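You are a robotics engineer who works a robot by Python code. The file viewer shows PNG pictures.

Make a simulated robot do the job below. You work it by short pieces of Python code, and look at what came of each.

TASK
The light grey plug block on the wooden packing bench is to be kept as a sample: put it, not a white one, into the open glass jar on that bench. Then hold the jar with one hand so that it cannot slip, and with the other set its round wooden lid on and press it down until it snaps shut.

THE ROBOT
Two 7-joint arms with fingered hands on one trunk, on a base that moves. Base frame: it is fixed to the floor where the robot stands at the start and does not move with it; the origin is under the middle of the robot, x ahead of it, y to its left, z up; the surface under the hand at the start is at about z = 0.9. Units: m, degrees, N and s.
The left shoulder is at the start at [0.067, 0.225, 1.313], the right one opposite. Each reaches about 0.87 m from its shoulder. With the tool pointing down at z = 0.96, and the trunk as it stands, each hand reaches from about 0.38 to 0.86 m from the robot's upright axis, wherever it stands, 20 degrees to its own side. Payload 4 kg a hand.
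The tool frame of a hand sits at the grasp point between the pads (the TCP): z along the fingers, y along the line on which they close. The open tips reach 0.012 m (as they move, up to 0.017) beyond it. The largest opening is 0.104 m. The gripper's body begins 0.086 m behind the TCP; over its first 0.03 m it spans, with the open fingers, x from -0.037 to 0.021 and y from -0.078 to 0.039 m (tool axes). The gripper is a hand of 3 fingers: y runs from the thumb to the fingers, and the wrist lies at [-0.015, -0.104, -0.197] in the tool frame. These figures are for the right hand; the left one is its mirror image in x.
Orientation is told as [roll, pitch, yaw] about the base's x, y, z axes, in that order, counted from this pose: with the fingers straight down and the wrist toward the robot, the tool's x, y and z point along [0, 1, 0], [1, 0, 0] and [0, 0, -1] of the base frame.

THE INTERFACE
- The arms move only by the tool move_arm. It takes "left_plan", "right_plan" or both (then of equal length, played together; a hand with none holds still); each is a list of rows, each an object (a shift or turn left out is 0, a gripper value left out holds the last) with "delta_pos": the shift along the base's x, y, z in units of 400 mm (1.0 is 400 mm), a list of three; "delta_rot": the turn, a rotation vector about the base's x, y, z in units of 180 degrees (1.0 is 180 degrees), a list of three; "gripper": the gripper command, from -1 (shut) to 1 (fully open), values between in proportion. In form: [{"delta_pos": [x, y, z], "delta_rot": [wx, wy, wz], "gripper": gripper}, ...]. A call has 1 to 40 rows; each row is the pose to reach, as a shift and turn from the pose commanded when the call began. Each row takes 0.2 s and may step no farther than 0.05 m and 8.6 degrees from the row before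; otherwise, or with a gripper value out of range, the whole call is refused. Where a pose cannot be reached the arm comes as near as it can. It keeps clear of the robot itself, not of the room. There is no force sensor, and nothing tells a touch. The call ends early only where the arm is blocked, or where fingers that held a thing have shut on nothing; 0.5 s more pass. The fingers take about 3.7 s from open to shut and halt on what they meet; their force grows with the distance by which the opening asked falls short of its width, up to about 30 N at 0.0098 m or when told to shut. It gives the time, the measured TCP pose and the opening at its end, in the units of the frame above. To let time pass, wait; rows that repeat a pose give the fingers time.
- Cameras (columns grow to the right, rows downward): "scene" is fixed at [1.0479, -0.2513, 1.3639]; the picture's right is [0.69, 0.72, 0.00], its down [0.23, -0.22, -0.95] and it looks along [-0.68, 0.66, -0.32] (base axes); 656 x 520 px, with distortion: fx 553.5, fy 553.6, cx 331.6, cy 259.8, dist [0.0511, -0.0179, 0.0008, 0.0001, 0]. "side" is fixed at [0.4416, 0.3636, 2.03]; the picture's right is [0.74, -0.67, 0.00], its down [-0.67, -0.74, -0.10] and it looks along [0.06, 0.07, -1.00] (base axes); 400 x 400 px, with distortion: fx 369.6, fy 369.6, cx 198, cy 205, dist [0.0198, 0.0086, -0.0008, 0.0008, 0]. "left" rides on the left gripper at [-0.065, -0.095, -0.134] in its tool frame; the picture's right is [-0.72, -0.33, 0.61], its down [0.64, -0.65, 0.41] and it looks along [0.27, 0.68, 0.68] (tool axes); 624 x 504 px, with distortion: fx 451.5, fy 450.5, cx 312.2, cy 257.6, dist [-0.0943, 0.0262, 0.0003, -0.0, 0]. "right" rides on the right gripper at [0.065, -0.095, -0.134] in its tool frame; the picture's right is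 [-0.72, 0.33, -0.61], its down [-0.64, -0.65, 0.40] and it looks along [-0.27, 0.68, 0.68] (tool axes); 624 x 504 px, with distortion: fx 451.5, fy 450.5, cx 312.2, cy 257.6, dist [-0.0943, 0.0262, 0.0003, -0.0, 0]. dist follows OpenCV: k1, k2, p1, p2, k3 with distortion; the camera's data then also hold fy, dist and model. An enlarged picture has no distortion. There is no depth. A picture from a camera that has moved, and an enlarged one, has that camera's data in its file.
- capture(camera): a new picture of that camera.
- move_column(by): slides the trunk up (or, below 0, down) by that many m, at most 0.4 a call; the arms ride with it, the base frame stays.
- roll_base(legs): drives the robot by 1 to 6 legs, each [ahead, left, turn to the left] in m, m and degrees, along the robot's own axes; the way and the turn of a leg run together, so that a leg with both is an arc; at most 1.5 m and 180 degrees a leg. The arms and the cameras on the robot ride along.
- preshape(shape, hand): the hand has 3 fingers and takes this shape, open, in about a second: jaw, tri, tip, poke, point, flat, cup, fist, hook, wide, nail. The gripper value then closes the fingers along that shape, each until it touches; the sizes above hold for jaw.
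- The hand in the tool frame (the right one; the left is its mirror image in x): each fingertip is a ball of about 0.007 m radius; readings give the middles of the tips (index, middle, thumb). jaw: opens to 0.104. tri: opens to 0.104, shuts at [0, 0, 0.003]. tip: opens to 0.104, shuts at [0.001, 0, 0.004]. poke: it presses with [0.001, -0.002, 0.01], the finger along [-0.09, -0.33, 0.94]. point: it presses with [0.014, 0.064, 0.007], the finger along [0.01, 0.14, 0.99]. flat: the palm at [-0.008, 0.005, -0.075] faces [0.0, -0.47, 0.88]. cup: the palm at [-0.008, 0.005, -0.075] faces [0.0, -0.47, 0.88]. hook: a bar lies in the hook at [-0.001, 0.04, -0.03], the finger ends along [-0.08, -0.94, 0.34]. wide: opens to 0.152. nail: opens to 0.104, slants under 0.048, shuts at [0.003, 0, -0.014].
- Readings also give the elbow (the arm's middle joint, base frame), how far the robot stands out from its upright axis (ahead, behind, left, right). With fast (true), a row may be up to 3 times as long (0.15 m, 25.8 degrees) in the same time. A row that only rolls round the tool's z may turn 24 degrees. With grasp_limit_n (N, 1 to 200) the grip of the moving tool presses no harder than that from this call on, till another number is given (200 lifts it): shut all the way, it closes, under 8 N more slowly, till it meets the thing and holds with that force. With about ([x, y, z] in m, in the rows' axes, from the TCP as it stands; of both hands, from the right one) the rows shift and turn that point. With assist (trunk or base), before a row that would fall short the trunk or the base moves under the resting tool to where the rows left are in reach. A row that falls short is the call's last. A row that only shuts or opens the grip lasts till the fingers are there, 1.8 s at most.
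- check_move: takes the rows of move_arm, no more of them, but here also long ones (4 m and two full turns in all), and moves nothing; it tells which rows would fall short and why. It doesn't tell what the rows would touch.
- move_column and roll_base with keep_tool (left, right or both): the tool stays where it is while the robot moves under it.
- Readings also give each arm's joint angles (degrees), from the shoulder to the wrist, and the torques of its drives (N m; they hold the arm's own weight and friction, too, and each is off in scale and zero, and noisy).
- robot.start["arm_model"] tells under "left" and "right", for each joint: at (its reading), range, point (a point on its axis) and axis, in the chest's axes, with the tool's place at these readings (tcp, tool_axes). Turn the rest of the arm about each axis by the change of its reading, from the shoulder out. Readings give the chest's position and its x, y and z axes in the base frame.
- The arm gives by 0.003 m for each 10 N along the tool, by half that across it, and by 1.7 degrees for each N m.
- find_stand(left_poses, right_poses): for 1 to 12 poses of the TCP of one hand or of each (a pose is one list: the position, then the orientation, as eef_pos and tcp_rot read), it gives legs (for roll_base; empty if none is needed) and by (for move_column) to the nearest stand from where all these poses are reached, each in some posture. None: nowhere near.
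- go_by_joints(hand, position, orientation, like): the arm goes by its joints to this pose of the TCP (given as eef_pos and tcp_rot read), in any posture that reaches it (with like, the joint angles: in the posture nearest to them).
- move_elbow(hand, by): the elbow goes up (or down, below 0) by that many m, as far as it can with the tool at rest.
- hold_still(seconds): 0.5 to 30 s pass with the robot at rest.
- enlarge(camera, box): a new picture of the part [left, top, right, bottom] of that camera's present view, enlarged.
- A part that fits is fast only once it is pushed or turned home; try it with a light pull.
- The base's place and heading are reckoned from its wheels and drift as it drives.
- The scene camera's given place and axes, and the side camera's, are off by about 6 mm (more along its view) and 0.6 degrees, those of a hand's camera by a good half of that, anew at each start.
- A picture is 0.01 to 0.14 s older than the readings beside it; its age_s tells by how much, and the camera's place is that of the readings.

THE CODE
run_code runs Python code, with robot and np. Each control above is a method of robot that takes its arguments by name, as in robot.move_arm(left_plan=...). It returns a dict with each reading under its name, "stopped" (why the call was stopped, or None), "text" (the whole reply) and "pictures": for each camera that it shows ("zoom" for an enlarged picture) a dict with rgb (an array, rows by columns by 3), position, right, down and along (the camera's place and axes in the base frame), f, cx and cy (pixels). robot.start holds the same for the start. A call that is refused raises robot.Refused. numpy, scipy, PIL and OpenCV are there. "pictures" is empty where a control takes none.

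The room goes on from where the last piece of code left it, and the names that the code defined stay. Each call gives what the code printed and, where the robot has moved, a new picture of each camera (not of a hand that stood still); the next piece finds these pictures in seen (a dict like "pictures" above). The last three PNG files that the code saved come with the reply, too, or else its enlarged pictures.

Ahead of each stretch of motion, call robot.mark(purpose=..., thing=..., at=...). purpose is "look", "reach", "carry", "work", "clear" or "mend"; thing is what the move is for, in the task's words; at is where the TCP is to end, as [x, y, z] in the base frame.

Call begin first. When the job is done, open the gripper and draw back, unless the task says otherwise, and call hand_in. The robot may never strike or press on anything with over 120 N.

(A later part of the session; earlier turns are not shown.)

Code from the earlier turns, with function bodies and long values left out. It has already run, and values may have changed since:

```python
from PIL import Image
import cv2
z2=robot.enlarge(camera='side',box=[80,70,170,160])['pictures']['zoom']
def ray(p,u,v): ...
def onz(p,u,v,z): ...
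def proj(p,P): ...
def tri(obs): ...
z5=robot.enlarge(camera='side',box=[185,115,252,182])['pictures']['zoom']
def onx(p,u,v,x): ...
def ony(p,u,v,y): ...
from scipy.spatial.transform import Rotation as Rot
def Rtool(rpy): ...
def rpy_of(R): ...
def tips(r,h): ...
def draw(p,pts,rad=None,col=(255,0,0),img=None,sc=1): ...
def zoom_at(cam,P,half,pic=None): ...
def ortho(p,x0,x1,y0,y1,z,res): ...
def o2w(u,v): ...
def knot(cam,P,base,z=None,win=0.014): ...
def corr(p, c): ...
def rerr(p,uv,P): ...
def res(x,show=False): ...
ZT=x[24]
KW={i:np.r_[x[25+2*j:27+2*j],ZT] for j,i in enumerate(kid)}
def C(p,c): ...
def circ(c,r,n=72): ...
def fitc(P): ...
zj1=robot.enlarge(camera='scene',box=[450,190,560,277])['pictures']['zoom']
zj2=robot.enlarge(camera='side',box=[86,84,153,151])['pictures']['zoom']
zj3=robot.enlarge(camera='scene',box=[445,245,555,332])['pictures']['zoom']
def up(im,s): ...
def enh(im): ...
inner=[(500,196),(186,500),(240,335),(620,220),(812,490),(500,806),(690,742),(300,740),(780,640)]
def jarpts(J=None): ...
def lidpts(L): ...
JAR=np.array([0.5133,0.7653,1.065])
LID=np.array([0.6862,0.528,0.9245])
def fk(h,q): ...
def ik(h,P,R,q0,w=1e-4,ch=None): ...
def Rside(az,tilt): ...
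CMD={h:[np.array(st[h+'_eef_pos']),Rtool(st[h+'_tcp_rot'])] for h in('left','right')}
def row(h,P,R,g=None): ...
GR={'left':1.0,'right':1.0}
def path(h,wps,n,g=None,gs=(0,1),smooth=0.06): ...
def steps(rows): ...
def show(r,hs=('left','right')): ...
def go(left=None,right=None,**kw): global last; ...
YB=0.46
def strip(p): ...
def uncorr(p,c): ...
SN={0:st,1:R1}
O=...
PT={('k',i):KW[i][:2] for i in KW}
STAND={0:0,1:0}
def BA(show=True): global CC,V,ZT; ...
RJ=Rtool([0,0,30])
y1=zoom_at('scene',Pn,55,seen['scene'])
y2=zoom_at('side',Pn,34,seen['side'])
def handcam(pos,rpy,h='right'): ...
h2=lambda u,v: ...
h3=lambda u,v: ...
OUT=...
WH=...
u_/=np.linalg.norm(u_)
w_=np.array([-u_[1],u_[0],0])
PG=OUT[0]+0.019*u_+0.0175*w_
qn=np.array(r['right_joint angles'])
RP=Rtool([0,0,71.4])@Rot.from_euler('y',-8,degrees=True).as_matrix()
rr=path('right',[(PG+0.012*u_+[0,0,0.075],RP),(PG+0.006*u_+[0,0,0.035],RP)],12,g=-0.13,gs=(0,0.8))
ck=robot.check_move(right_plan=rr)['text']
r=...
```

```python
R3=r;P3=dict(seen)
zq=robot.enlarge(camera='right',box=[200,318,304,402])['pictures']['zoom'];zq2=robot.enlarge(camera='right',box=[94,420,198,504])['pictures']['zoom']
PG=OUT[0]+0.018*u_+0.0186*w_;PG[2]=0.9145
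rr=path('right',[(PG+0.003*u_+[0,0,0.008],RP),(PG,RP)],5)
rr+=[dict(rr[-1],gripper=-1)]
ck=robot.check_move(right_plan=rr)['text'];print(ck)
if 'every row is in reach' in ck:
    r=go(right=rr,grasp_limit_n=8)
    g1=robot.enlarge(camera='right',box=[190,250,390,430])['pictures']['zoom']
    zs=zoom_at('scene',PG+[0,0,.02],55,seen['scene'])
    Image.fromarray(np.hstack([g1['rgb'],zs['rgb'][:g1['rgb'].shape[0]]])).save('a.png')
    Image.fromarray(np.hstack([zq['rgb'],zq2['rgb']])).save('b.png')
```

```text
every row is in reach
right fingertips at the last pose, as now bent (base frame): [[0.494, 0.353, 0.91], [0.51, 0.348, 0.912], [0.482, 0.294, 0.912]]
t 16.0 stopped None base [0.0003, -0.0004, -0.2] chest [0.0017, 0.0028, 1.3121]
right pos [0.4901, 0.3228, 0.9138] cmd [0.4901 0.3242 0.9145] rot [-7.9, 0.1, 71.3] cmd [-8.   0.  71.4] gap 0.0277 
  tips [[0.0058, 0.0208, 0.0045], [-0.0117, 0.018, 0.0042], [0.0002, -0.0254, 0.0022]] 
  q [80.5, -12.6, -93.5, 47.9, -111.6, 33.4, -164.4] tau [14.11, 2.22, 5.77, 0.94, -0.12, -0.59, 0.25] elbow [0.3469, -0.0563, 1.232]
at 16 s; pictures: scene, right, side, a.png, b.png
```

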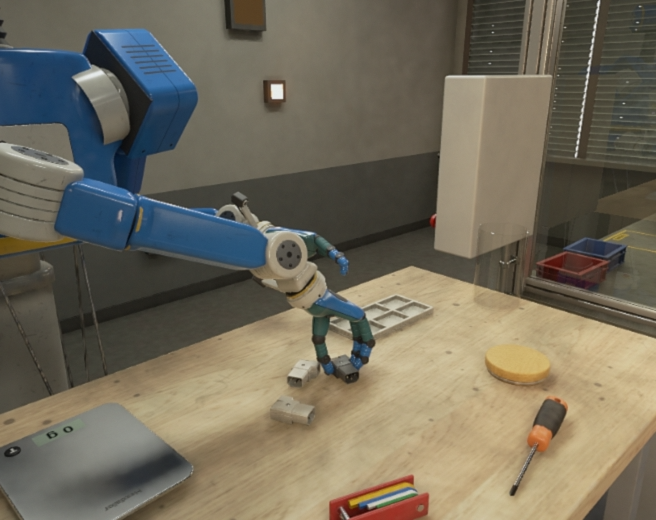

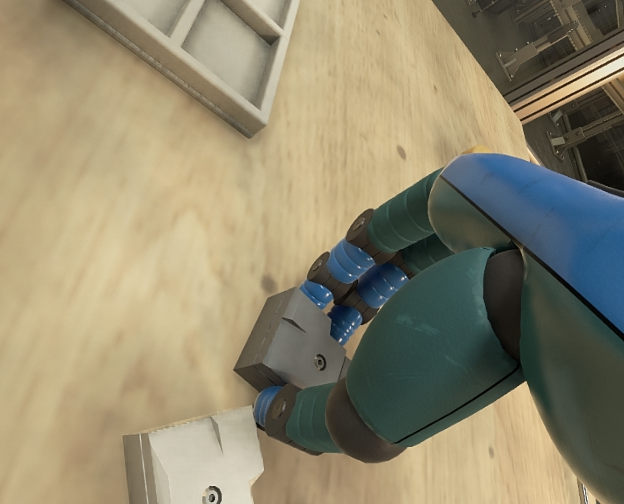

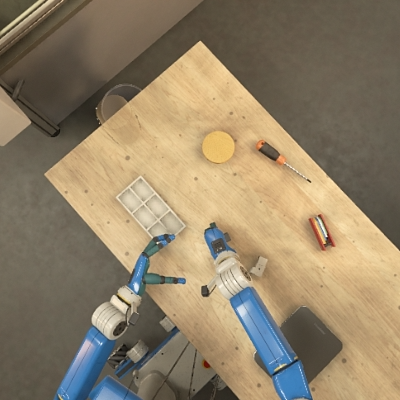

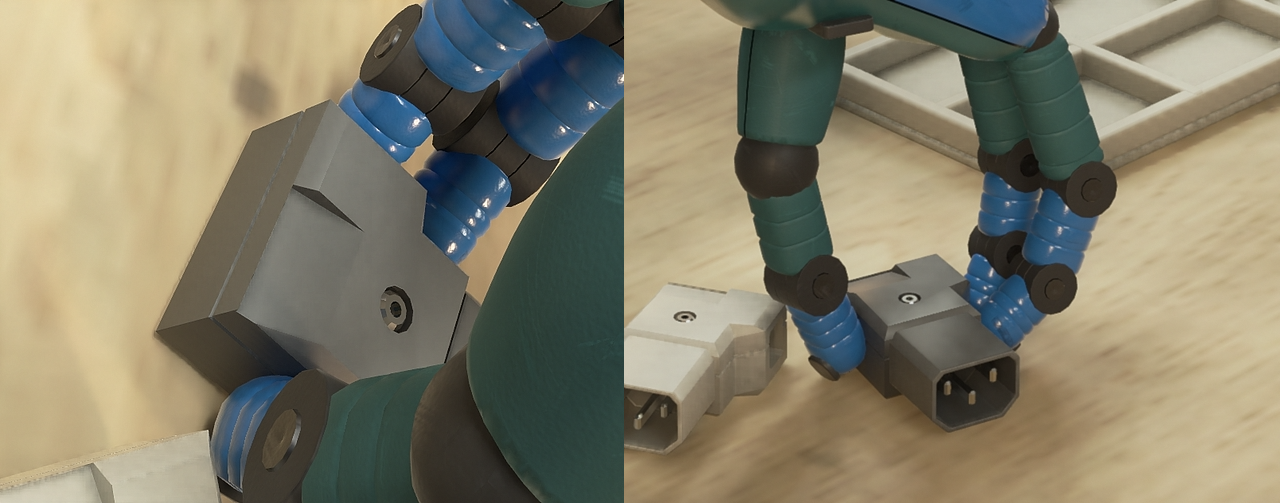

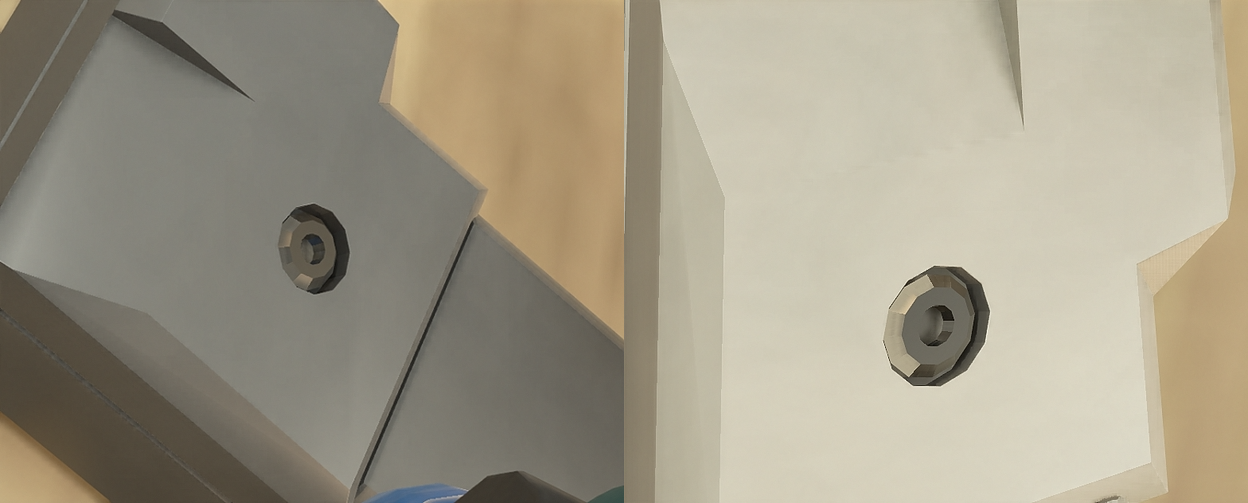

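```python
robot.mark(purpose='carry',thing='light grey plug block',at=[0.513,0.760,1.04])
r=go(right=path('right',[(PG+[0.002,0.002,0.03],RP)],5))
g2=robot.enlarge(camera='right',box=[190,250,390,430])['pictures']['zoom']
zs=zoom_at('scene',PG+[0,0,.04],55,seen['scene'])
Image.fromarray(np.hstack([g1['rgb'],g2['rgb'],zs['rgb'][:g1['rgb'].shape[0]]])).save('a.png')
```

```text
t 17.3 stopped None base [0.0003, -0.0004, -0.2] chest [0.0018, 0.0028, 1.3121]
right pos [0.4923, 0.3256, 0.9451] cmd [0.4921 0.3262 0.9445] rot [-7.9, 0.1, 71.3] cmd [-8.   0.  71.4] gap 0.0277 
  tips [[0.0058, 0.0208, 0.0045], [-0.0117, 0.018, 0.0042], [0.0002, -0.0254, 0.0022]] 
  q [83.9, -10.5, -91.6, 51.6, -110.4, 35.8, -163.4] tau [14.22, 3.03, 6.2, 0.5, -0.06, -0.59, 0.17] elbow [0.3577, -0.0609, 1.2497]
at 17 s; pictures: scene, right, side, a.png
```

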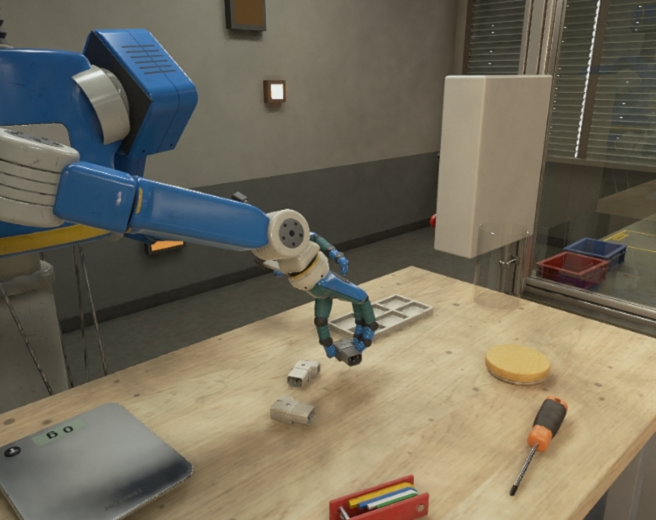

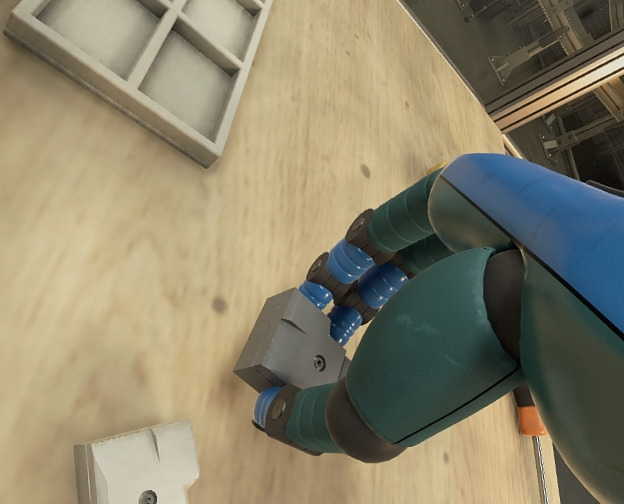

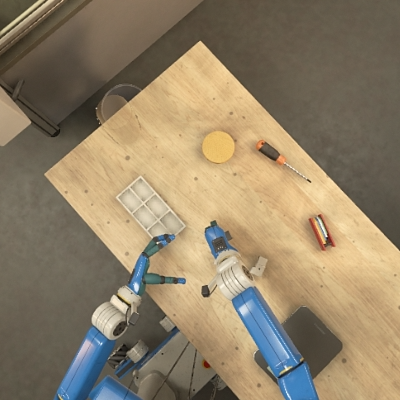

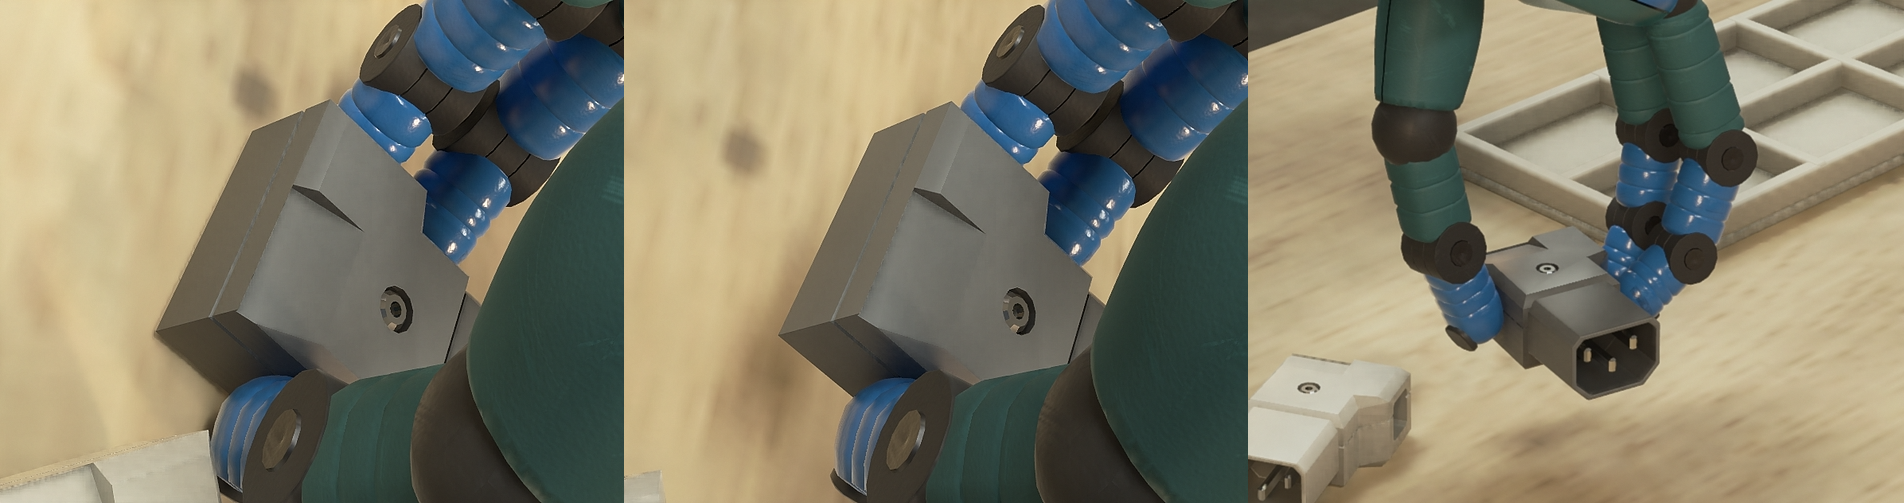

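```python
rr=path('right',[([0.506,0.765-YB,1.112],RJ)],11)
print(steps(rr));ck=robot.check_move(right_plan=rr)['text'];print(ck)
if 'every row is in reach' in ck:
    r=go(right=rr)
    if not r['stopped'] and r['right_finger_gap']>0.025:
        RB=r
        r=robot.roll_base(legs=[[0,YB,0]]);print(r['text'])
```

```text
(np.float64(0.020476963524990805), np.float64(5.092943120945808))
every row is in reach
right fingertips at the last pose, as now bent (base frame): [[0.521, 0.321, 1.108], [0.527, 0.305, 1.108], [0.484, 0.293, 1.109]]
t 19.9 stopped None base [0.0003, -0.0004, -0.2] chest [0.0019, 0.0028, 1.3122]
right pos [0.506, 0.3046, 1.113] cmd [0.506 0.305 1.112] rot [-0.1, -0.2, 30.1] cmd [ 0.  0. 30.] gap 0.028 
  tips [[0.0058, 0.0208, 0.0045], [-0.0117, 0.018, 0.0042], [0.0002, -0.0254, 0.0022]] 
  q [104.1, -0.4, -85.4, 68.6, -112.3, 60.8, -109.9] tau [14.97, 6.64, 6.98, -1.78, -0.49, -0.3, 0.17] elbow [0.3777, -0.0774, 1.3711]
t: 23.3
left_eef_pos: [0.3777, 0.8231, 1.0411]
left_tcp_rot: [-74.9, -0.2, 61.7]
left_finger_gap: 0.1037
left_shape: jaw
left_fingertips: [[-0.0068, 0.0575, 0.0027], [0.0107, 0.0595, 0.0048], [0.0005, -0.0594, 0.0018]]
left_joint angles: [-44.9, 5.6, 18.1, 136.5, 48.8, -20.9, 52.1]
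left_joint torques: [-2.87, 2.54, 1.85, 6.74, 0.0, 0.83, 0.08]
left_elbow: [-0.1457, 0.7006, 1.0685]
right_eef_pos: [0.5095, 0.7625, 1.1118]
right_tcp_rot: [-0.2, 0.0, 30.0]
right_finger_gap: 0.028
right_shape: jaw
right_fingertips: [[0.0058, 0.0208, 0.0045], [-0.0117, 0.018, 0.0042], [0.0002, -0.0254, 0.0022]]
right_joint angles: [104.1, -0.5, -85.4, 68.5, -112.3, 60.8, -110.0]
right_joint torques: [14.78, 8.2, 6.69, -1.02, -0.57, -0.33, 0.27]
right_elbow: [0.3765, 0.3834, 1.372]
trunk travel left (down, up): [-0.728, 0.212]
robot x, y, heading: [0.0031, 0.458, -0.4]
stands out: [0.564, 0.308, 0.453, 0.312]
chest position: [0.0037, 0.4629, 1.312]
chest axes: [[1.0, -0.0046, -0.0014], [0.0046, 1.0, -0.003], [0.0014, 0.003, 1.0]]
at 23 s; pictures: scene, right, left, side
```

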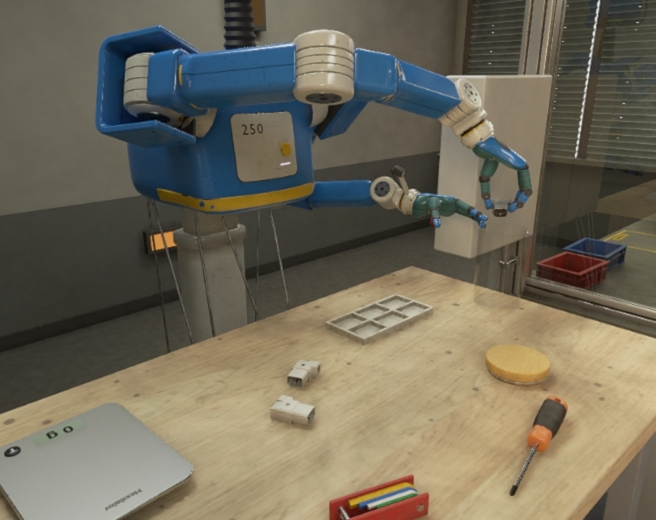

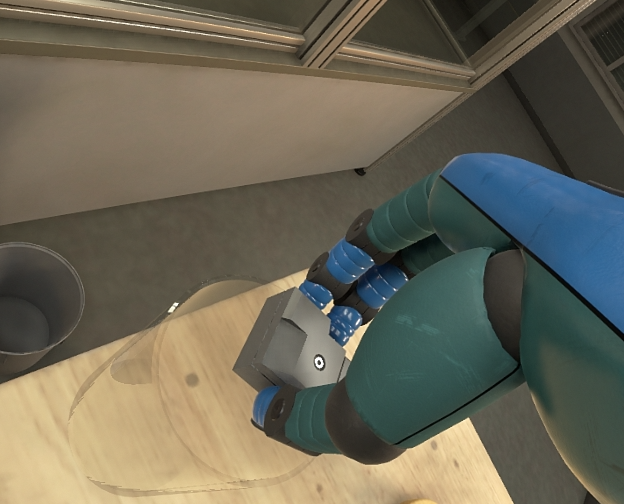

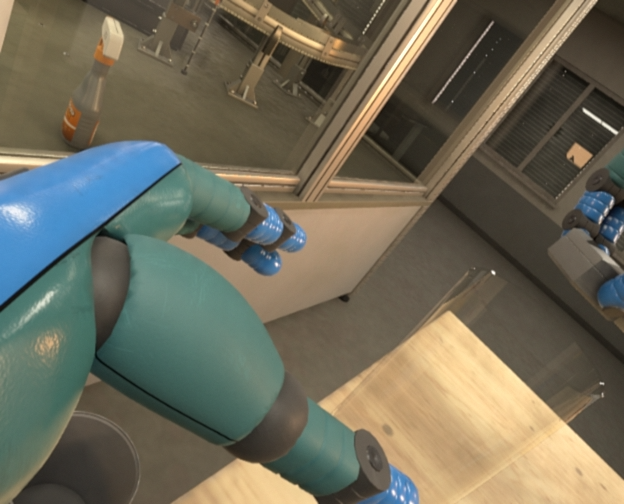

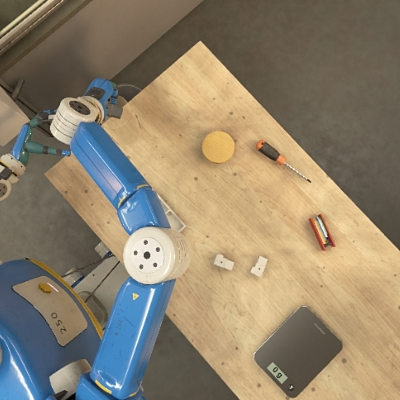

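```python
R4=r;P4=dict(seen)
for h in('left','right'): CMD[h]=[np.array(r[h+'_eef_pos']),Rtool(r[h+'_tcp_rot'])]
print(seen['scene']['position'],seen['side']['position'])
s1=zoom_at('scene',np.array(r['right_eef_pos'])+[0,0,.015],55,seen['scene'])
s2=zoom_at('scene',np.array(r['left_eef_pos']),55,seen['scene'])
d1=zoom_at('side',np.array(r['left_eef_pos']),34,seen['side'])
d2=zoom_at('side',np.array(r['right_eef_pos']),34,seen['side'])
Image.fromarray(draw(C(s1,'scene'),tips(r,'right'),.007,sc=2)).save('a.png')
Image.fromarray(np.hstack([draw(C(d1,'side'),tips(r,'left'),.007,sc=2),draw(C(s2,'scene'),tips(r,'left'),.007,sc=2)[:800,200:1100]])).save('b.png')
def jarpts(J=None):
    J=JAR if J is None else J
    return np.vstack([circ(J,.05),circ(J,.047),circ([J[0],J[1],ZT],.05)])
Image.fromarray(np.hstack([draw(C(seen['right'],'right'),jarpts(),sc=2)[400:,:800],draw(C(seen['left'],'left'),jarpts(),sc=2)[400:,500:]])).save('c.png')
```

```text
[ 1.0479 -0.2513  1.3639] [0.4416 0.3636 2.03  ]
at 23 s; pictures: a.png, b.png, c.png
```

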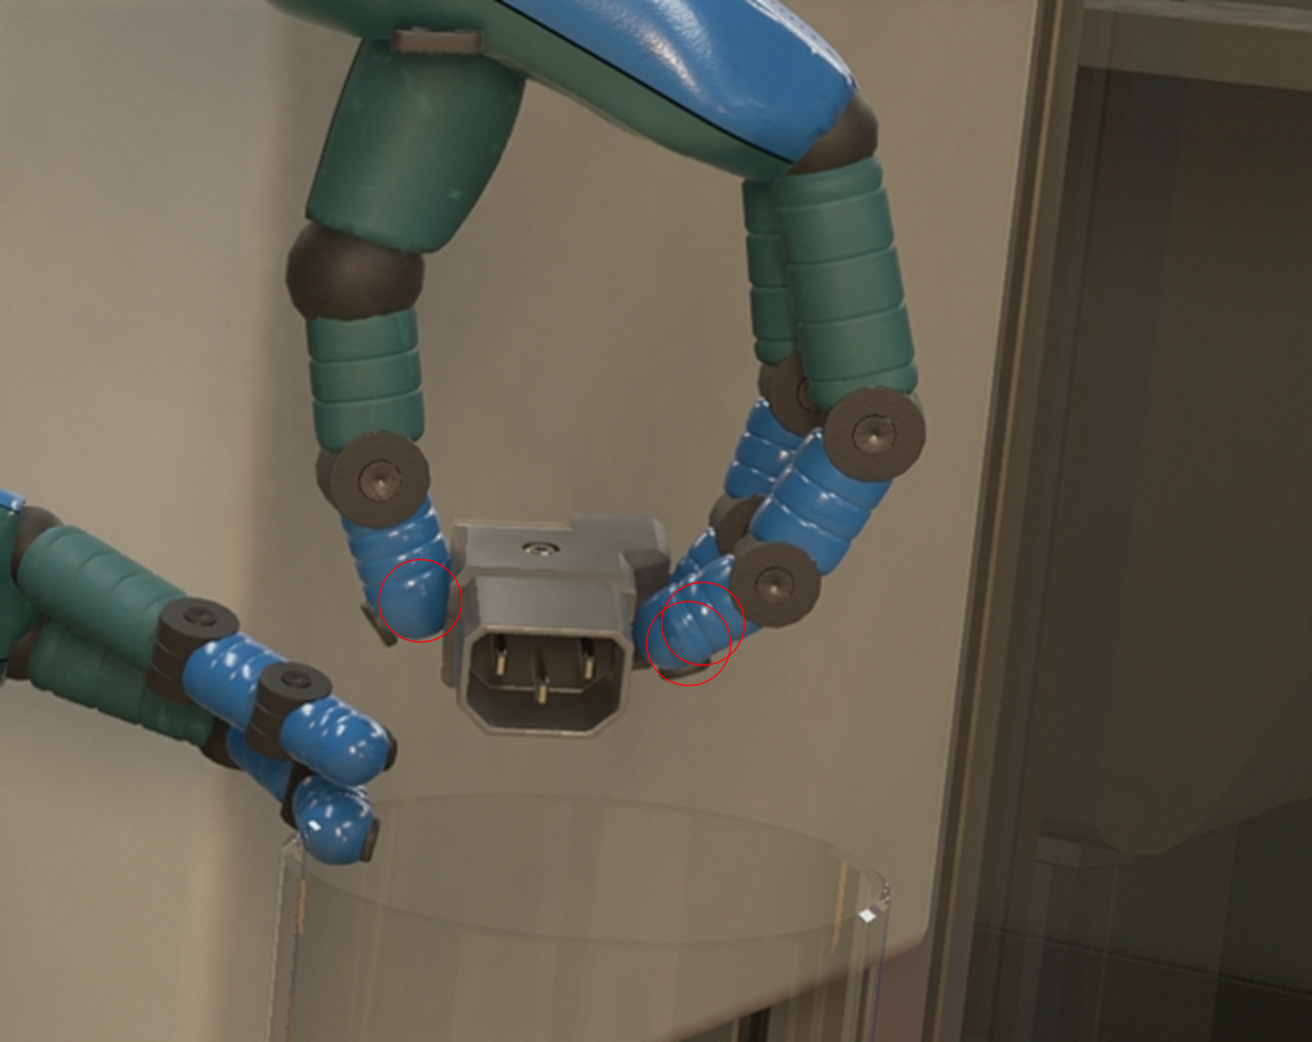

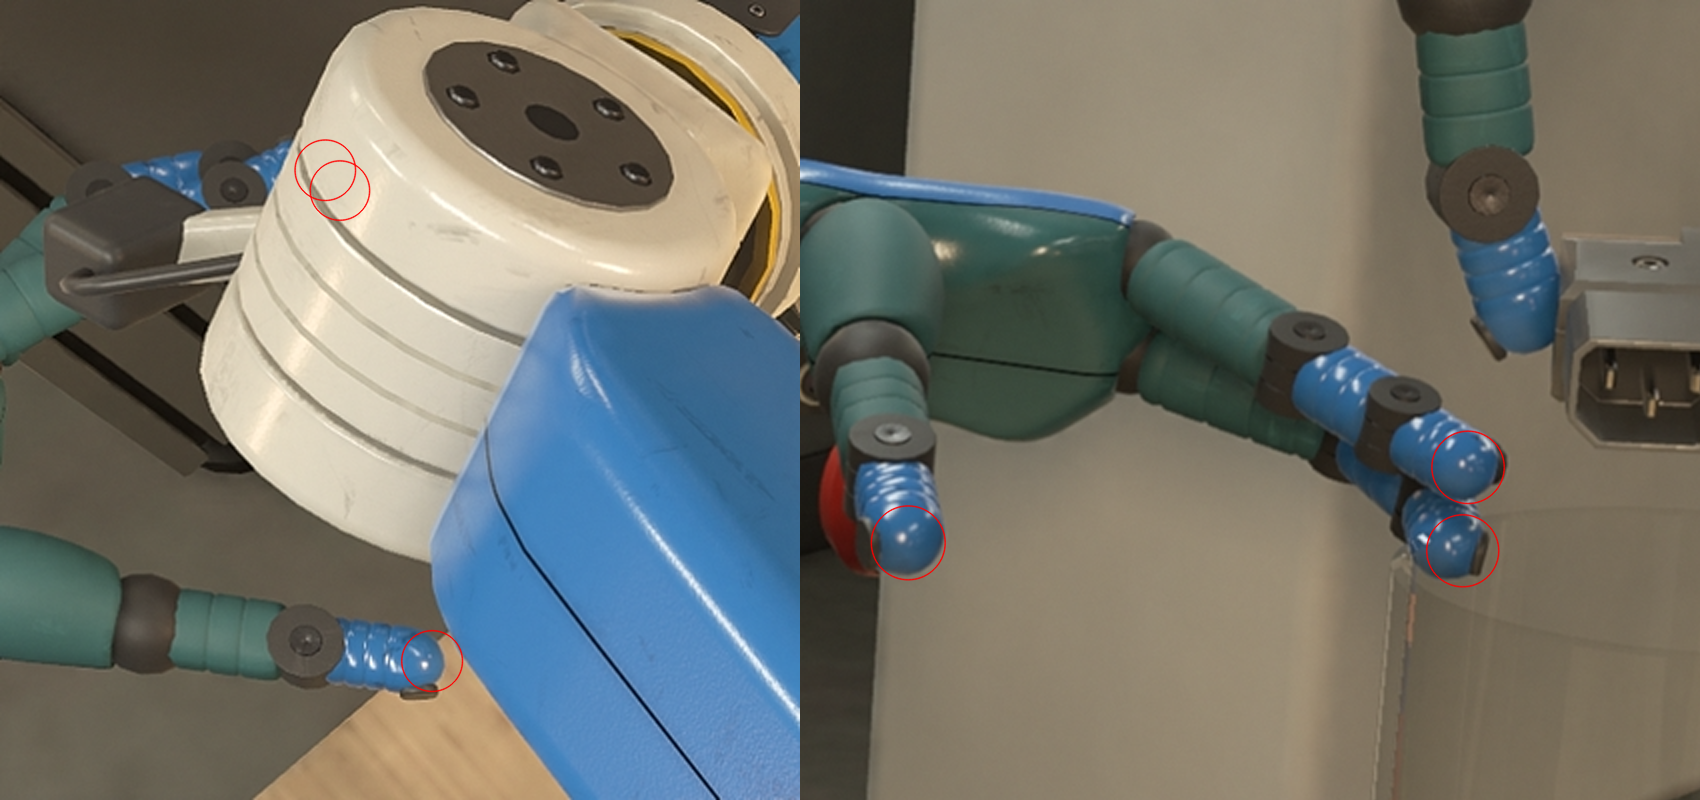

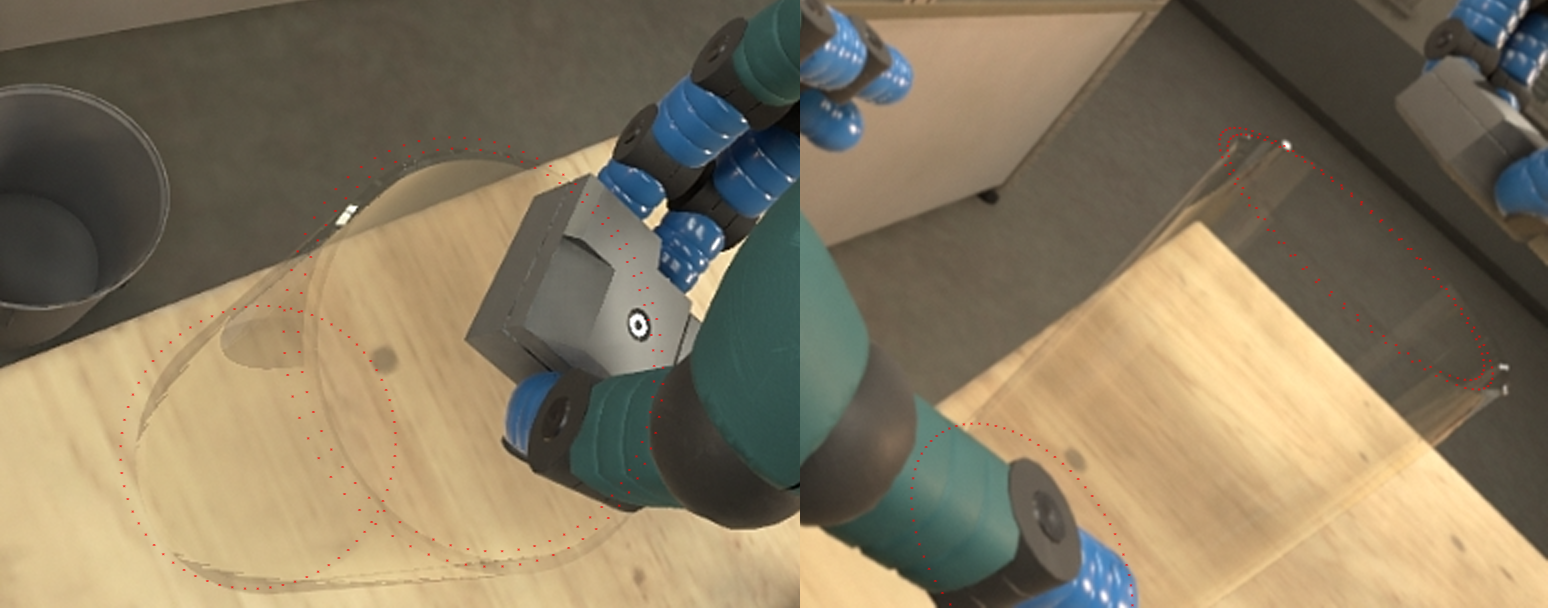

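```python
SN[3]=R3;STAND[3]=0;SN[4]=R4;STAND[4]=1
PT[('f','g2')]=np.array([0.4913,0.3192,0.9216]);PT[('f','w2')]=np.array([0.4584,0.2688,0.9217])
O+=[('scene',3,strip(y1),h2(566,475),('f','g2'),.0003),('side',3,strip(y2),h3(553,637),('f','g2'),.0003),('right',3,strip(zq),(314,249),('f','g2'),.0003),
('scene',3,strip(y1),h2(129,517),('f','w2'),.0003),('side',3,strip(y2),h3(614,993),('f','w2'),.0003),('right',3,strip(zq2),(312,326),('f','w2'),.0003)]
O+=[('scene',4,strip(s1),h2(411,598),('t','right',2),.0008),('scene',4,strip(s1),h2(677,631),('t','right',1),.0008),
('scene',4,strip(s2),h2(906-600,538),('t','left',2),.0007),('scene',4,strip(s2),h2(1464-600,463),('t','left',0),.0007),('scene',4,strip(s2),h2(1449-600,542),('t','left',1),.0007),
('side',4,strip(d1),h2(414,659),('t','left',2),.0007)]
# knots near the jar: fixed-camera pixels from the first enlargements
PT[('k',102)]=np.array([0.562,0.778]);O+=[('scene',0,strip(zj3),h2(912,759),('k',102),.0003),('side',0,strip(z2),(250,206),('k',102),.0008)]
ims=[]
def addknot(c,snap,P,key,pic,win=0.02):
    z_=zoom_at(c,P,pic['rgb'].shape[1]//12+1,pic);zz,uv,im=knot(c,P,pic,C(z_,c),win=win);ims.append(im);O.append((c,snap,strip(z_),uv,key,.0004));return onz(zz,*uv,ZT)
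print(addknot('right',4,onz(C(P4['right'],'right'),192,380,ZT),('k',102),P4['right']))
print(addknot('left',4,onz(C(P4['left'],'left'),387,430,ZT),('k',102),P4['left']))
kk=onz(C(P4['right'],'right'),461,461,ZT);print(kk,KW[1],KW[2],KW[0]);kk2=onz(C(P4['right'],'right'),435,470,ZT);print(kk2)
print(addknot('right',4,kk,('k',1),P4['right']),addknot('right',4,kk2,('k',0),P4['right']))
Image.fromarray(np.hstack(ims)).save('a.png')
BA()
for s in SN:
    for h in('left','right'): print(s,h,V[('n',s,h)])
print(fitc([onz(C(zj2,'side'),*h3(u,v),1.0645) for u,v in inner]),tri([(C(zj1,'scene'),*h2(646,463)),(C(zj2,'side'),*h3(499,501))]))
print(fitc([onz(C(z5,'side'),u,v,0.922) for u,v in [(101,190),(198,95),(296,188),(130,122),(267,121)]]))
```

```text
[0.5685 0.7715 0.9002]
[0.571  0.7709 0.9002]
[0.8256 0.5376 0.9002] [0.8136 0.5464 0.9008] [0.8526 0.6616 0.9008] [0.7937 0.5829 0.9008]
[0.7774 0.5573 0.9002]
[0.8152 0.5408 0.9002] [0.7802 0.5671 0.9002]
side 0 ('k', 0) [0.0005 0.0018]
scene 0 ('k', 0) [-0.0018  0.0002]
left 0 ('k', 0) [ 0.0016 -0.0004]
side 0 ('k', 1) [-0.0004 -0.0017]
scene 0 ('k', 1) [ 0.0014 -0.0003]
left 0 ('k', 1) [-0.0014  0.0004]
right 0 ('t', 'right', 1) [-0.0019  0.0015]
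right 0 ('t', 'right', 0) [-0.0008  0.0017]
side 1 ('t', 'left', 2) [-0.0013 -0.0002]
scene 4 ('t', 'right', 1) [0.0012 0.0006]
scene 4 ('t', 'left', 0) [-0.0012 -0.0003]
scene 0 ('k', 102) [ 0.0006 -0.0001]
side 0 ('k', 102) [-0.0015 -0.    ]
right 4 ('k', 102) [-0.0002  0.0009]
right 4 ('k', 1) [-0.0011  0.007 ]
right 4 ('k', 0) [ 0.0014 -0.0081]
scene [ 0.0029  0.0032 -0.0035] [-0.0059  0.3933  0.1078]
side [0.0011 0.002  0.0052] [0.2301 0.3451 0.152 ]
left [0.0027 0.0008 0.0036] [-0.2889  0.112  -0.0098]
right [-0.0013 -0.0011  0.0005] [ 0.3008 -0.2692  0.1392]
zt 0.9010163964113085 cost 509.254926674497 base [ 0.0028 -0.0062] 1.0821597905130835
0 left [ 0.0002 -0.0001 -0.001  -0.001  -0.0004  0.001 ]
0 right [-0.0006  0.0008 -0.      0.0017  0.0034 -0.0003]
1 left [ 0.0001 -0.0006  0.     -0.0001  0.      0.0012]
1 right [ 0.0004 -0.0006  0.001   0.0023 -0.0018 -0.0006]
3 left [ 0.  0.  0.  0. -0.  0.]
3 right [-0.0003  0.0006  0.0001  0.0003  0.0001 -0.0002]
4 left [ 0.0007  0.0003 -0.0001 -0.0003  0.0021 -0.001 ]
4 right [-0.0007 -0.0004  0.0001  0.0004 -0.0043  0.0027]
(array([0.5131, 0.7639]), np.float64(0.046786793639231036), np.float64(0.00035142775821930816)) (array([0.5136, 0.7645, 1.0644]), [np.float64(0.0007606536860938306), np.float64(0.0007606536860937085)])
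(array([0.6861, 0.5276]), np.float64(0.04981763525038201), np.float64(0.00042193011038398065))
at 23 s; pictures: a.png
```

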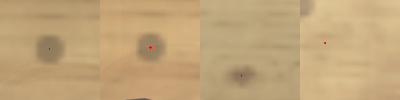

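```python
O.pop();ims=[]
print(addknot('right',4,KW[0]+[0.0016,-0.0056,0],('k',0),P4['right']))
O[:]=[o for o in O if not(o[0]=='side' and o[4]==('k',102))]
Image.fromarray(np.hstack(ims)).save('a.png')
BA()
for s in SN:
    for h in('left','right'): print(s,h,V[('n',s,h)])
print(fitc([onz(C(zj2,'side'),*h3(u,v),1.0645) for u,v in inner]),tri([(C(zj1,'scene'),*h2(646,463)),(C(zj2,'side'),*h3(499,501))]))
print(fitc([onz(C(z5,'side'),u,v,0.922) for u,v in [(101,190),(198,95),(296,188),(130,122),(267,121)]]))
def w2r(P):
    b=V['base'];c=np.array([0,YB,0]);return Rot.from_rotvec([0,0,-b[2]]).apply(np.array(P)-c-np.r_[b[:2],0])+c
def r2w(P):
    b=V['base'];c=np.array([0,YB,0]);return Rot.from_rotvec([0,0,b[2]]).apply(np.array(P)-c)+c+np.r_[b[:2],0]
print('jar in robot frame',w2r(JAR),'lid',w2r(LID))
Rn=Rtool(r['right_tcp_rot']);Tn=r2w(r['right_eef_pos'])
def intool(p,uv,x):
    o,d=ray(p,*uv);o=Rn.T@(o-Tn);d=Rn.T@d;return o+d*(x-o[0])/d[0]
for nm,q,x in [('PIP out',(926,433),-.02),('PIP c',(874,433),-.028),('DIP out',(820,583),-.016),('DIP c',(774,583),-.023),('th IP out',(317,470),0),('th MCP out',(286,270),0),('idx PIP in',(758,395),.015),('shroud l',(458,680),-.039),('shroud r',(632,680),-.039),('shroud b',(545,738),-.039),('MCP out',(878,130),-.018)]:
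    print(nm,intool(C(s1,'scene'),h2(*q),x))
```

```text
[0.7972 0.5784 0.901 ]
right 0 ('t', 'right', 1) [-0.0019  0.0014]
right 0 ('t', 'right', 0) [-0.0008  0.0016]
scene 1 ('t', 'right', 2) [ 0.001  -0.0005]
side 1 ('t', 'left', 2) [-0.0011 -0.0004]
scene 4 ('t', 'left', 1) [0.001  0.0005]
scene [ 0.0023  0.0033 -0.0051] [-0.0019  0.4416  0.1315]
side [0.0018 0.0023 0.0029] [0.271  0.2929 0.2211]
left [0.0027 0.0007 0.0028] [-0.2434  0.0763  0.0931]
right [-0.001  -0.0016  0.0003] [ 0.1368 -0.3438  0.2937]
zt 0.9004103906234792 cost 31.558321343155274 base [-0.0009  0.0003] 0.3688741330602447
0 left [ 0.0004  0.     -0.0007 -0.0005  0.0008  0.0011]
0 right [-0.0006  0.0004  0.0002  0.0004  0.0019  0.001 ]
1 left [ 0.     -0.0003 -0.     -0.0001  0.0001  0.0011]
1 right [ 0.0005 -0.0008  0.0007  0.0017 -0.0016 -0.    ]
3 left [ 0.  0.  0.  0. -0.  0.]
3 right [-0.0004  0.0008  0.      0.0003  0.0001 -0.0003]
4 left [ 0.0002  0.0002 -0.0003  0.0009  0.0016  0.0011]
4 right [-0.0002 -0.0002  0.0001  0.0013 -0.0011 -0.0005]
(array([0.5136, 0.7652]), np.float64(0.04693164321970693), np.float64(0.00035855946561126617)) (array([0.5141, 0.7658, 1.0642]), [np.float64(0.0006732416428508834), np.float64(0.0006732416428507992)])
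(array([0.6867, 0.5282]), np.float64(0.049921082004518794), np.float64(0.00041803144175975304))
jar in robot frame [0.5162 0.7617 1.065 ] lid [0.6876 0.5233 0.9245]
PIP out [-0.02    0.0521 -0.0336]
PIP c [-0.028   0.0436 -0.0347]
DIP out [-0.016   0.0386 -0.007 ]
DIP c [-0.023  0.031 -0.008]
th IP out [ 0.     -0.0432 -0.0182]
th MCP out [ 0.     -0.0511 -0.052 ]
idx PIP in [ 0.015   0.0274 -0.0321]
shroud l [-0.039  -0.0177  0.0078]
shroud r [-0.039   0.0097  0.006 ]
shroud b [-0.039  -0.0031  0.0167]
MCP out [-0.018   0.0397 -0.0821]
at 23 s; pictures: a.png
```

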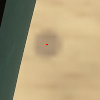

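```python
JAR=np.array([0.5137,0.7654,1.0645]);LID=np.array([0.6865,0.5282,0.9242])
Jr=w2r(JAR);T=Jr+0.007*RJ[:,0]-0.0005*RJ[:,1];T[2]=1.065;print(T)
robot.mark(purpose='carry',thing='light grey plug block',at=T.tolist())
r=go(right=path('right',[(T+[0,0,.022],RJ),(T,RJ)],6))
if not r['stopped'] and np.linalg.norm(np.array(r['right_eef_pos'])-T)<0.003:
    robot.mark(purpose='clear',thing='light grey plug block',at=T.tolist())
    r=go(right=[{'gripper':-0.2}])
zs=robot.enlarge(camera='scene',box=[410,170,590,320])['pictures']['zoom']
```

```text
[0.5127 0.7676 1.065 ]
t 24.9 stopped None base [0.0031, 0.4576, -0.4] chest [0.0035, 0.4609, 1.3132]
right pos [0.5111, 0.7682, 1.0652] cmd [0.5127 0.7676 1.065 ] rot [-0.1, 0.0, 30.0] cmd [ 0.  0. 30.] gap 0.0285 
  tips [[0.0058, 0.0208, 0.0045], [-0.0117, 0.018, 0.0042], [0.0002, -0.0254, 0.0022]] 
  q [100.4, -4.2, -89.1, 64.5, -115.2, 57.1, -108.7] tau [15.0, 6.95, 6.82, -1.31, -0.57, -0.25, 0.25] elbow [0.3768, 0.3943, 1.345]
t 26.1 stopped None base [0.0031, 0.4576, -0.4] chest [0.0034, 0.4608, 1.3132]
right pos [0.5116, 0.766, 1.0642] cmd [0.5127 0.7676 1.065 ] rot [-0.2, -0.1, 30.0] cmd [ 0.  0. 30.] gap 0.0424 
  tips [[0.0057, 0.0274, 0.0042], [-0.0108, 0.0285, 0.004], [-0.0005, -0.0291, 0.003]] 
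  q [100.5, -4.1, -89.1, 64.6, -115.3, 57.2, -108.7] tau [14.31, 6.68, 6.7, -0.84, -0.4, -0.33, 0.22] elbow [0.3737, 0.3934, 1.3444]
at 26 s; pictures: scene, right, side, 159_zoom.png
```

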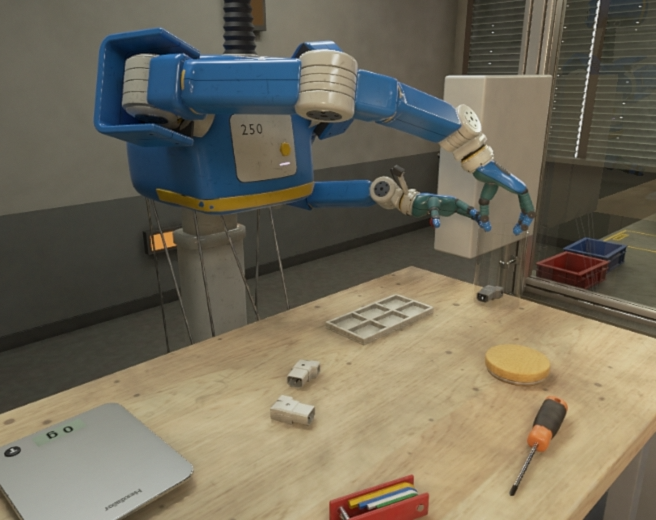

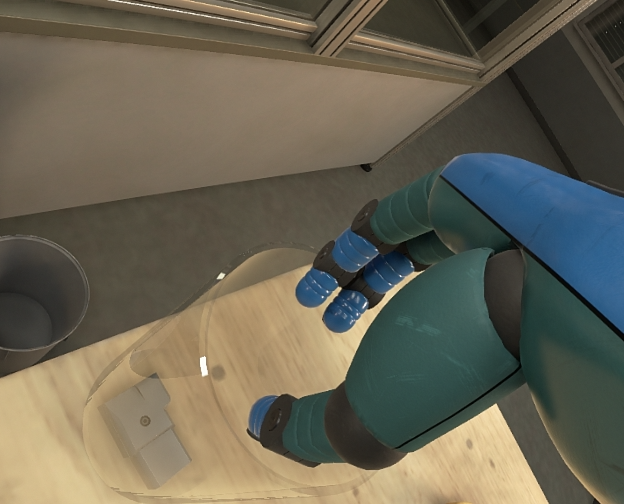

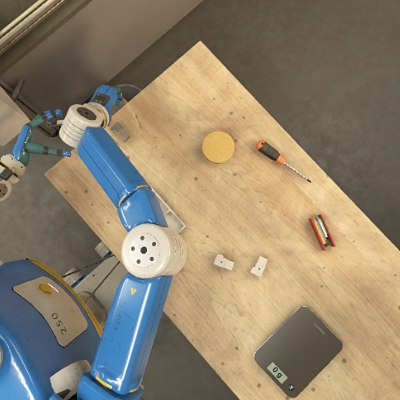

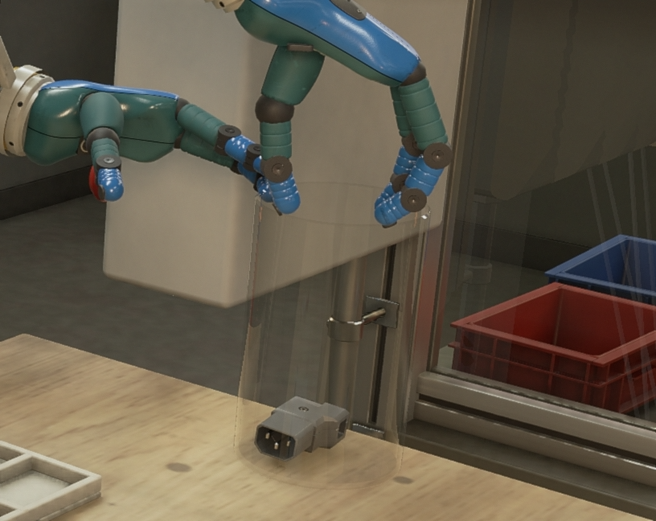

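```python
Lr=w2r(LID);LG=Lr+0.0015*RJ[:,0];LG[2]=0.9205;print(LG)
rr=path('right',[(T+[0,0,.05],RJ),(T+[0.06,-0.085,.05],RJ),(LG+[0,0,.11],RJ),(LG+[0,0,.045],RJ)],17,g=1,gs=(0.25,0.95),smooth=0.05)
print(steps(rr));print((np.array([x['delta_pos'] for x in rr])*.4)[:9]);ck=robot.check_move(right_plan=rr)['text'];print(ck)
if 'every row is in reach' in ck:
    robot.mark(purpose='reach',thing='round wooden lid',at=LG.tolist())
    r=go(right=rr)
    if not r['stopped']:
        try: r=robot.preshape(shape='wide',hand='both')
        except robot.Refused as e:
            print(e);r=robot.preshape(shape='wide',hand='right')
            robot.mark(purpose='reach',thing='glass jar',at=[float(Jr[0]),float(Jr[1]),1.0])
            r=robot.preshape(shape='wide',hand='left')
        show(r)
```

```text
[0.6871 0.5248 0.9205]
(np.float64(0.033805797005704546), np.float64(9.511118856498895e-16))
[[ 0.     -0.0001  0.0039]
 [ 0.0003 -0.0004  0.0154]
 [ 0.0019 -0.0027  0.0325]
 [ 0.0099 -0.014   0.0465]
 [ 0.0274 -0.0388  0.0499]
 [ 0.0468 -0.0663  0.0494]
 [ 0.0658 -0.0929  0.044 ]
 [ 0.0841 -0.1183  0.0321]
 [ 0.1023 -0.1434  0.0187]]
every row is in reach
right fingertips at the last pose, as now bent (base frame): [[0.707, 0.543, 0.962], [0.716, 0.529, 0.962], [0.661, 0.51, 0.963]]
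t 30.6 stopped None base [0.0031, 0.4576, -0.4] chest [0.0045, 0.4605, 1.3133]
right pos [0.6857, 0.5246, 0.9672] cmd [0.6871 0.5248 0.9655] rot [-0.1, -0.2, 29.9] cmd [ 0.  0. 30.] gap 0.1038 
  tips [[0.0059, 0.058, 0.003], [-0.0113, 0.0589, 0.0051], [0.0002, -0.0603, 0.0016]] 
  q [82.1, 21.6, -94.1, 62.5, -111.8, 36.5, -136.9] tau [18.59, 4.3, 6.37, -0.54, -0.27, -0.49, 0.26] elbow [0.4131, 0.2275, 1.2834]
no such shape or hand
t 32.4 stopped None base [0.0031, 0.4576, -0.4] chest [0.0044, 0.4605, 1.3133]
left pos [0.3761, 0.8209, 1.0406] cmd [0.3777 0.8231 1.0411] rot [-74.9, -0.3, 61.7] cmd [-74.9  -0.2  61.7] gap 0.1506 
  tips [[-0.0058, 0.0822, -0.0136], [0.011, 0.0821, -0.012], [0.0002, -0.0829, -0.0151]] 
  q [-44.9, 5.7, 18.2, 136.4, 49.0, -20.7, 52.1] tau [-2.92, 3.24, 2.34, 6.5, 0.06, 0.94, 0.12] elbow [-0.1428, 0.7006, 1.0699]
right pos [0.6867, 0.5234, 0.9665] cmd [0.6871 0.5248 0.9655] rot [0.1, -0.1, 30.0] cmd [ 0.  0. 30.] gap 0.1518 
  tips [[0.0062, 0.0832, -0.0158], [-0.011, 0.0826, -0.0125], [0.0001, -0.084, -0.0141]] 
  q [82.1, 21.5, -94.1, 62.3, -111.7, 36.4, -137.1] tau [18.54, 4.67, 6.54, -0.4, -0.22, -0.6, 0.24] elbow [0.4074, 0.2286, 1.2833]
at 32 s; pictures: scene, right, left, side
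```

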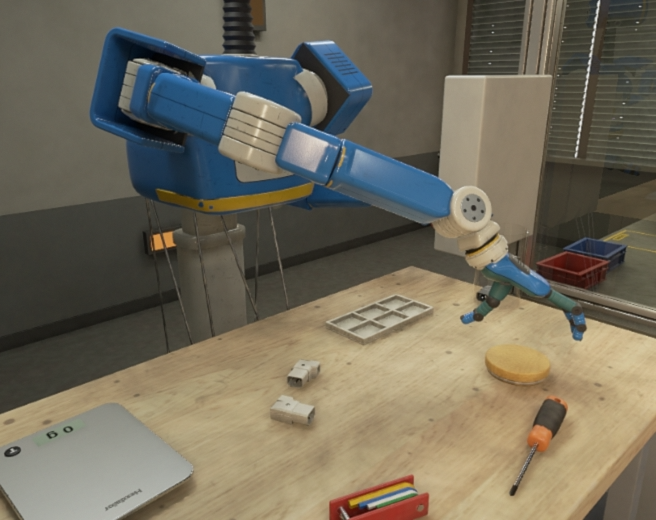

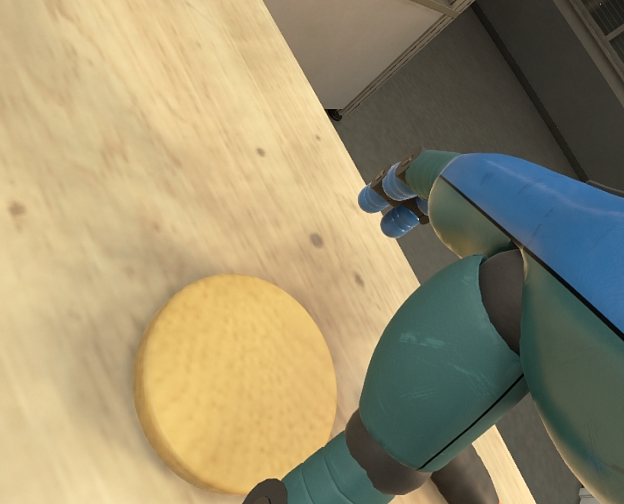

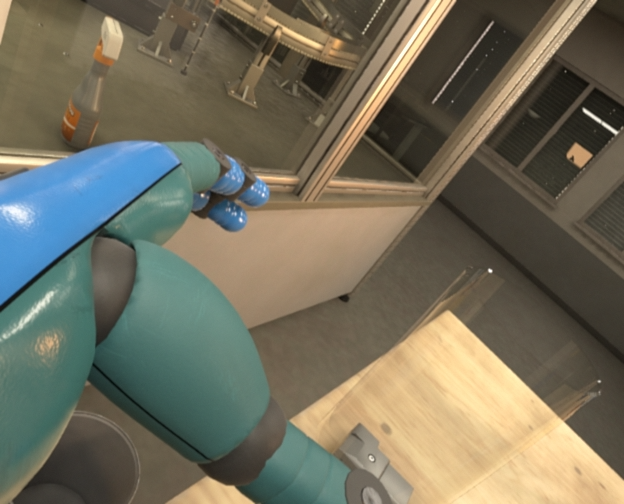

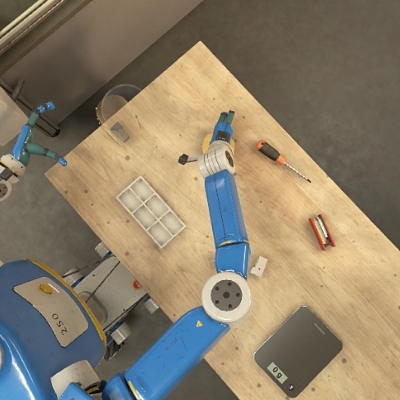

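```python
R5=r;P5=dict(seen);GR['left']=GR['right']=1.0
SN[5]=R5;STAND[5]=1
tw=lambda h: r2w(tips(r,h))
s1=zoom_at('scene',tw('right').mean(0)-0.028*RJ[:,1],70,seen['scene'])
d1=zoom_at('side',r2w(r['left_eef_pos']),42,seen['side']);d2=zoom_at('side',tw('right')[:2].mean(0),34,seen['side'])
d3=robot.enlarge(camera='side',box=[86,84,153,151])['pictures']['zoom']
Image.fromarray(draw(C(s1,'scene'),tw('right'),.007,sc=2)[300:800]).save('a.png')
Image.fromarray(np.hstack([draw(C(d1,'side'),tw('left'),.007,sc=2),draw(C(d2,'side'),tw('right'),.007,sc=2)])).save('b.png')
def lidpts(L): return np.vstack([circ(L-[0,0,.002],.05),circ(L-[0,0,.013],.05)])
Image.fromarray(np.hstack([draw(C(d3,'side'),jarpts(),sc=2),draw(C(seen['right'],'right'),lidpts(Lr),sc=2)[208:,100:900]])).save('c.png')
ims=[]
for k in (0,1,2,4):
    P=w2r(np.r_[PT[('k',k)],ZT]);uv=proj(C(P5['right'],'right'),P)[0];print(k,uv,P)
    if 10<uv[0]<400 and 10<uv[1]<490: print(addknot('right',5,P,('k',k),P5['right']))
```

```text
0 [314.9078 240.5197] [0.7957 0.5777 0.9004]
[0.7972 0.5774 0.9004]
1 [357.407  280.3424] [0.8153 0.5411 0.9004]
[0.8167 0.5409 0.9004]
2 [316.8145 138.0786] [0.8551 0.6561 0.9004]
[0.8565 0.6562 0.9004]
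4 [-15.8922 601.4083] [0.5735 0.5009 0.9004]
at 32 s; pictures: a.png, b.png, c.png
```

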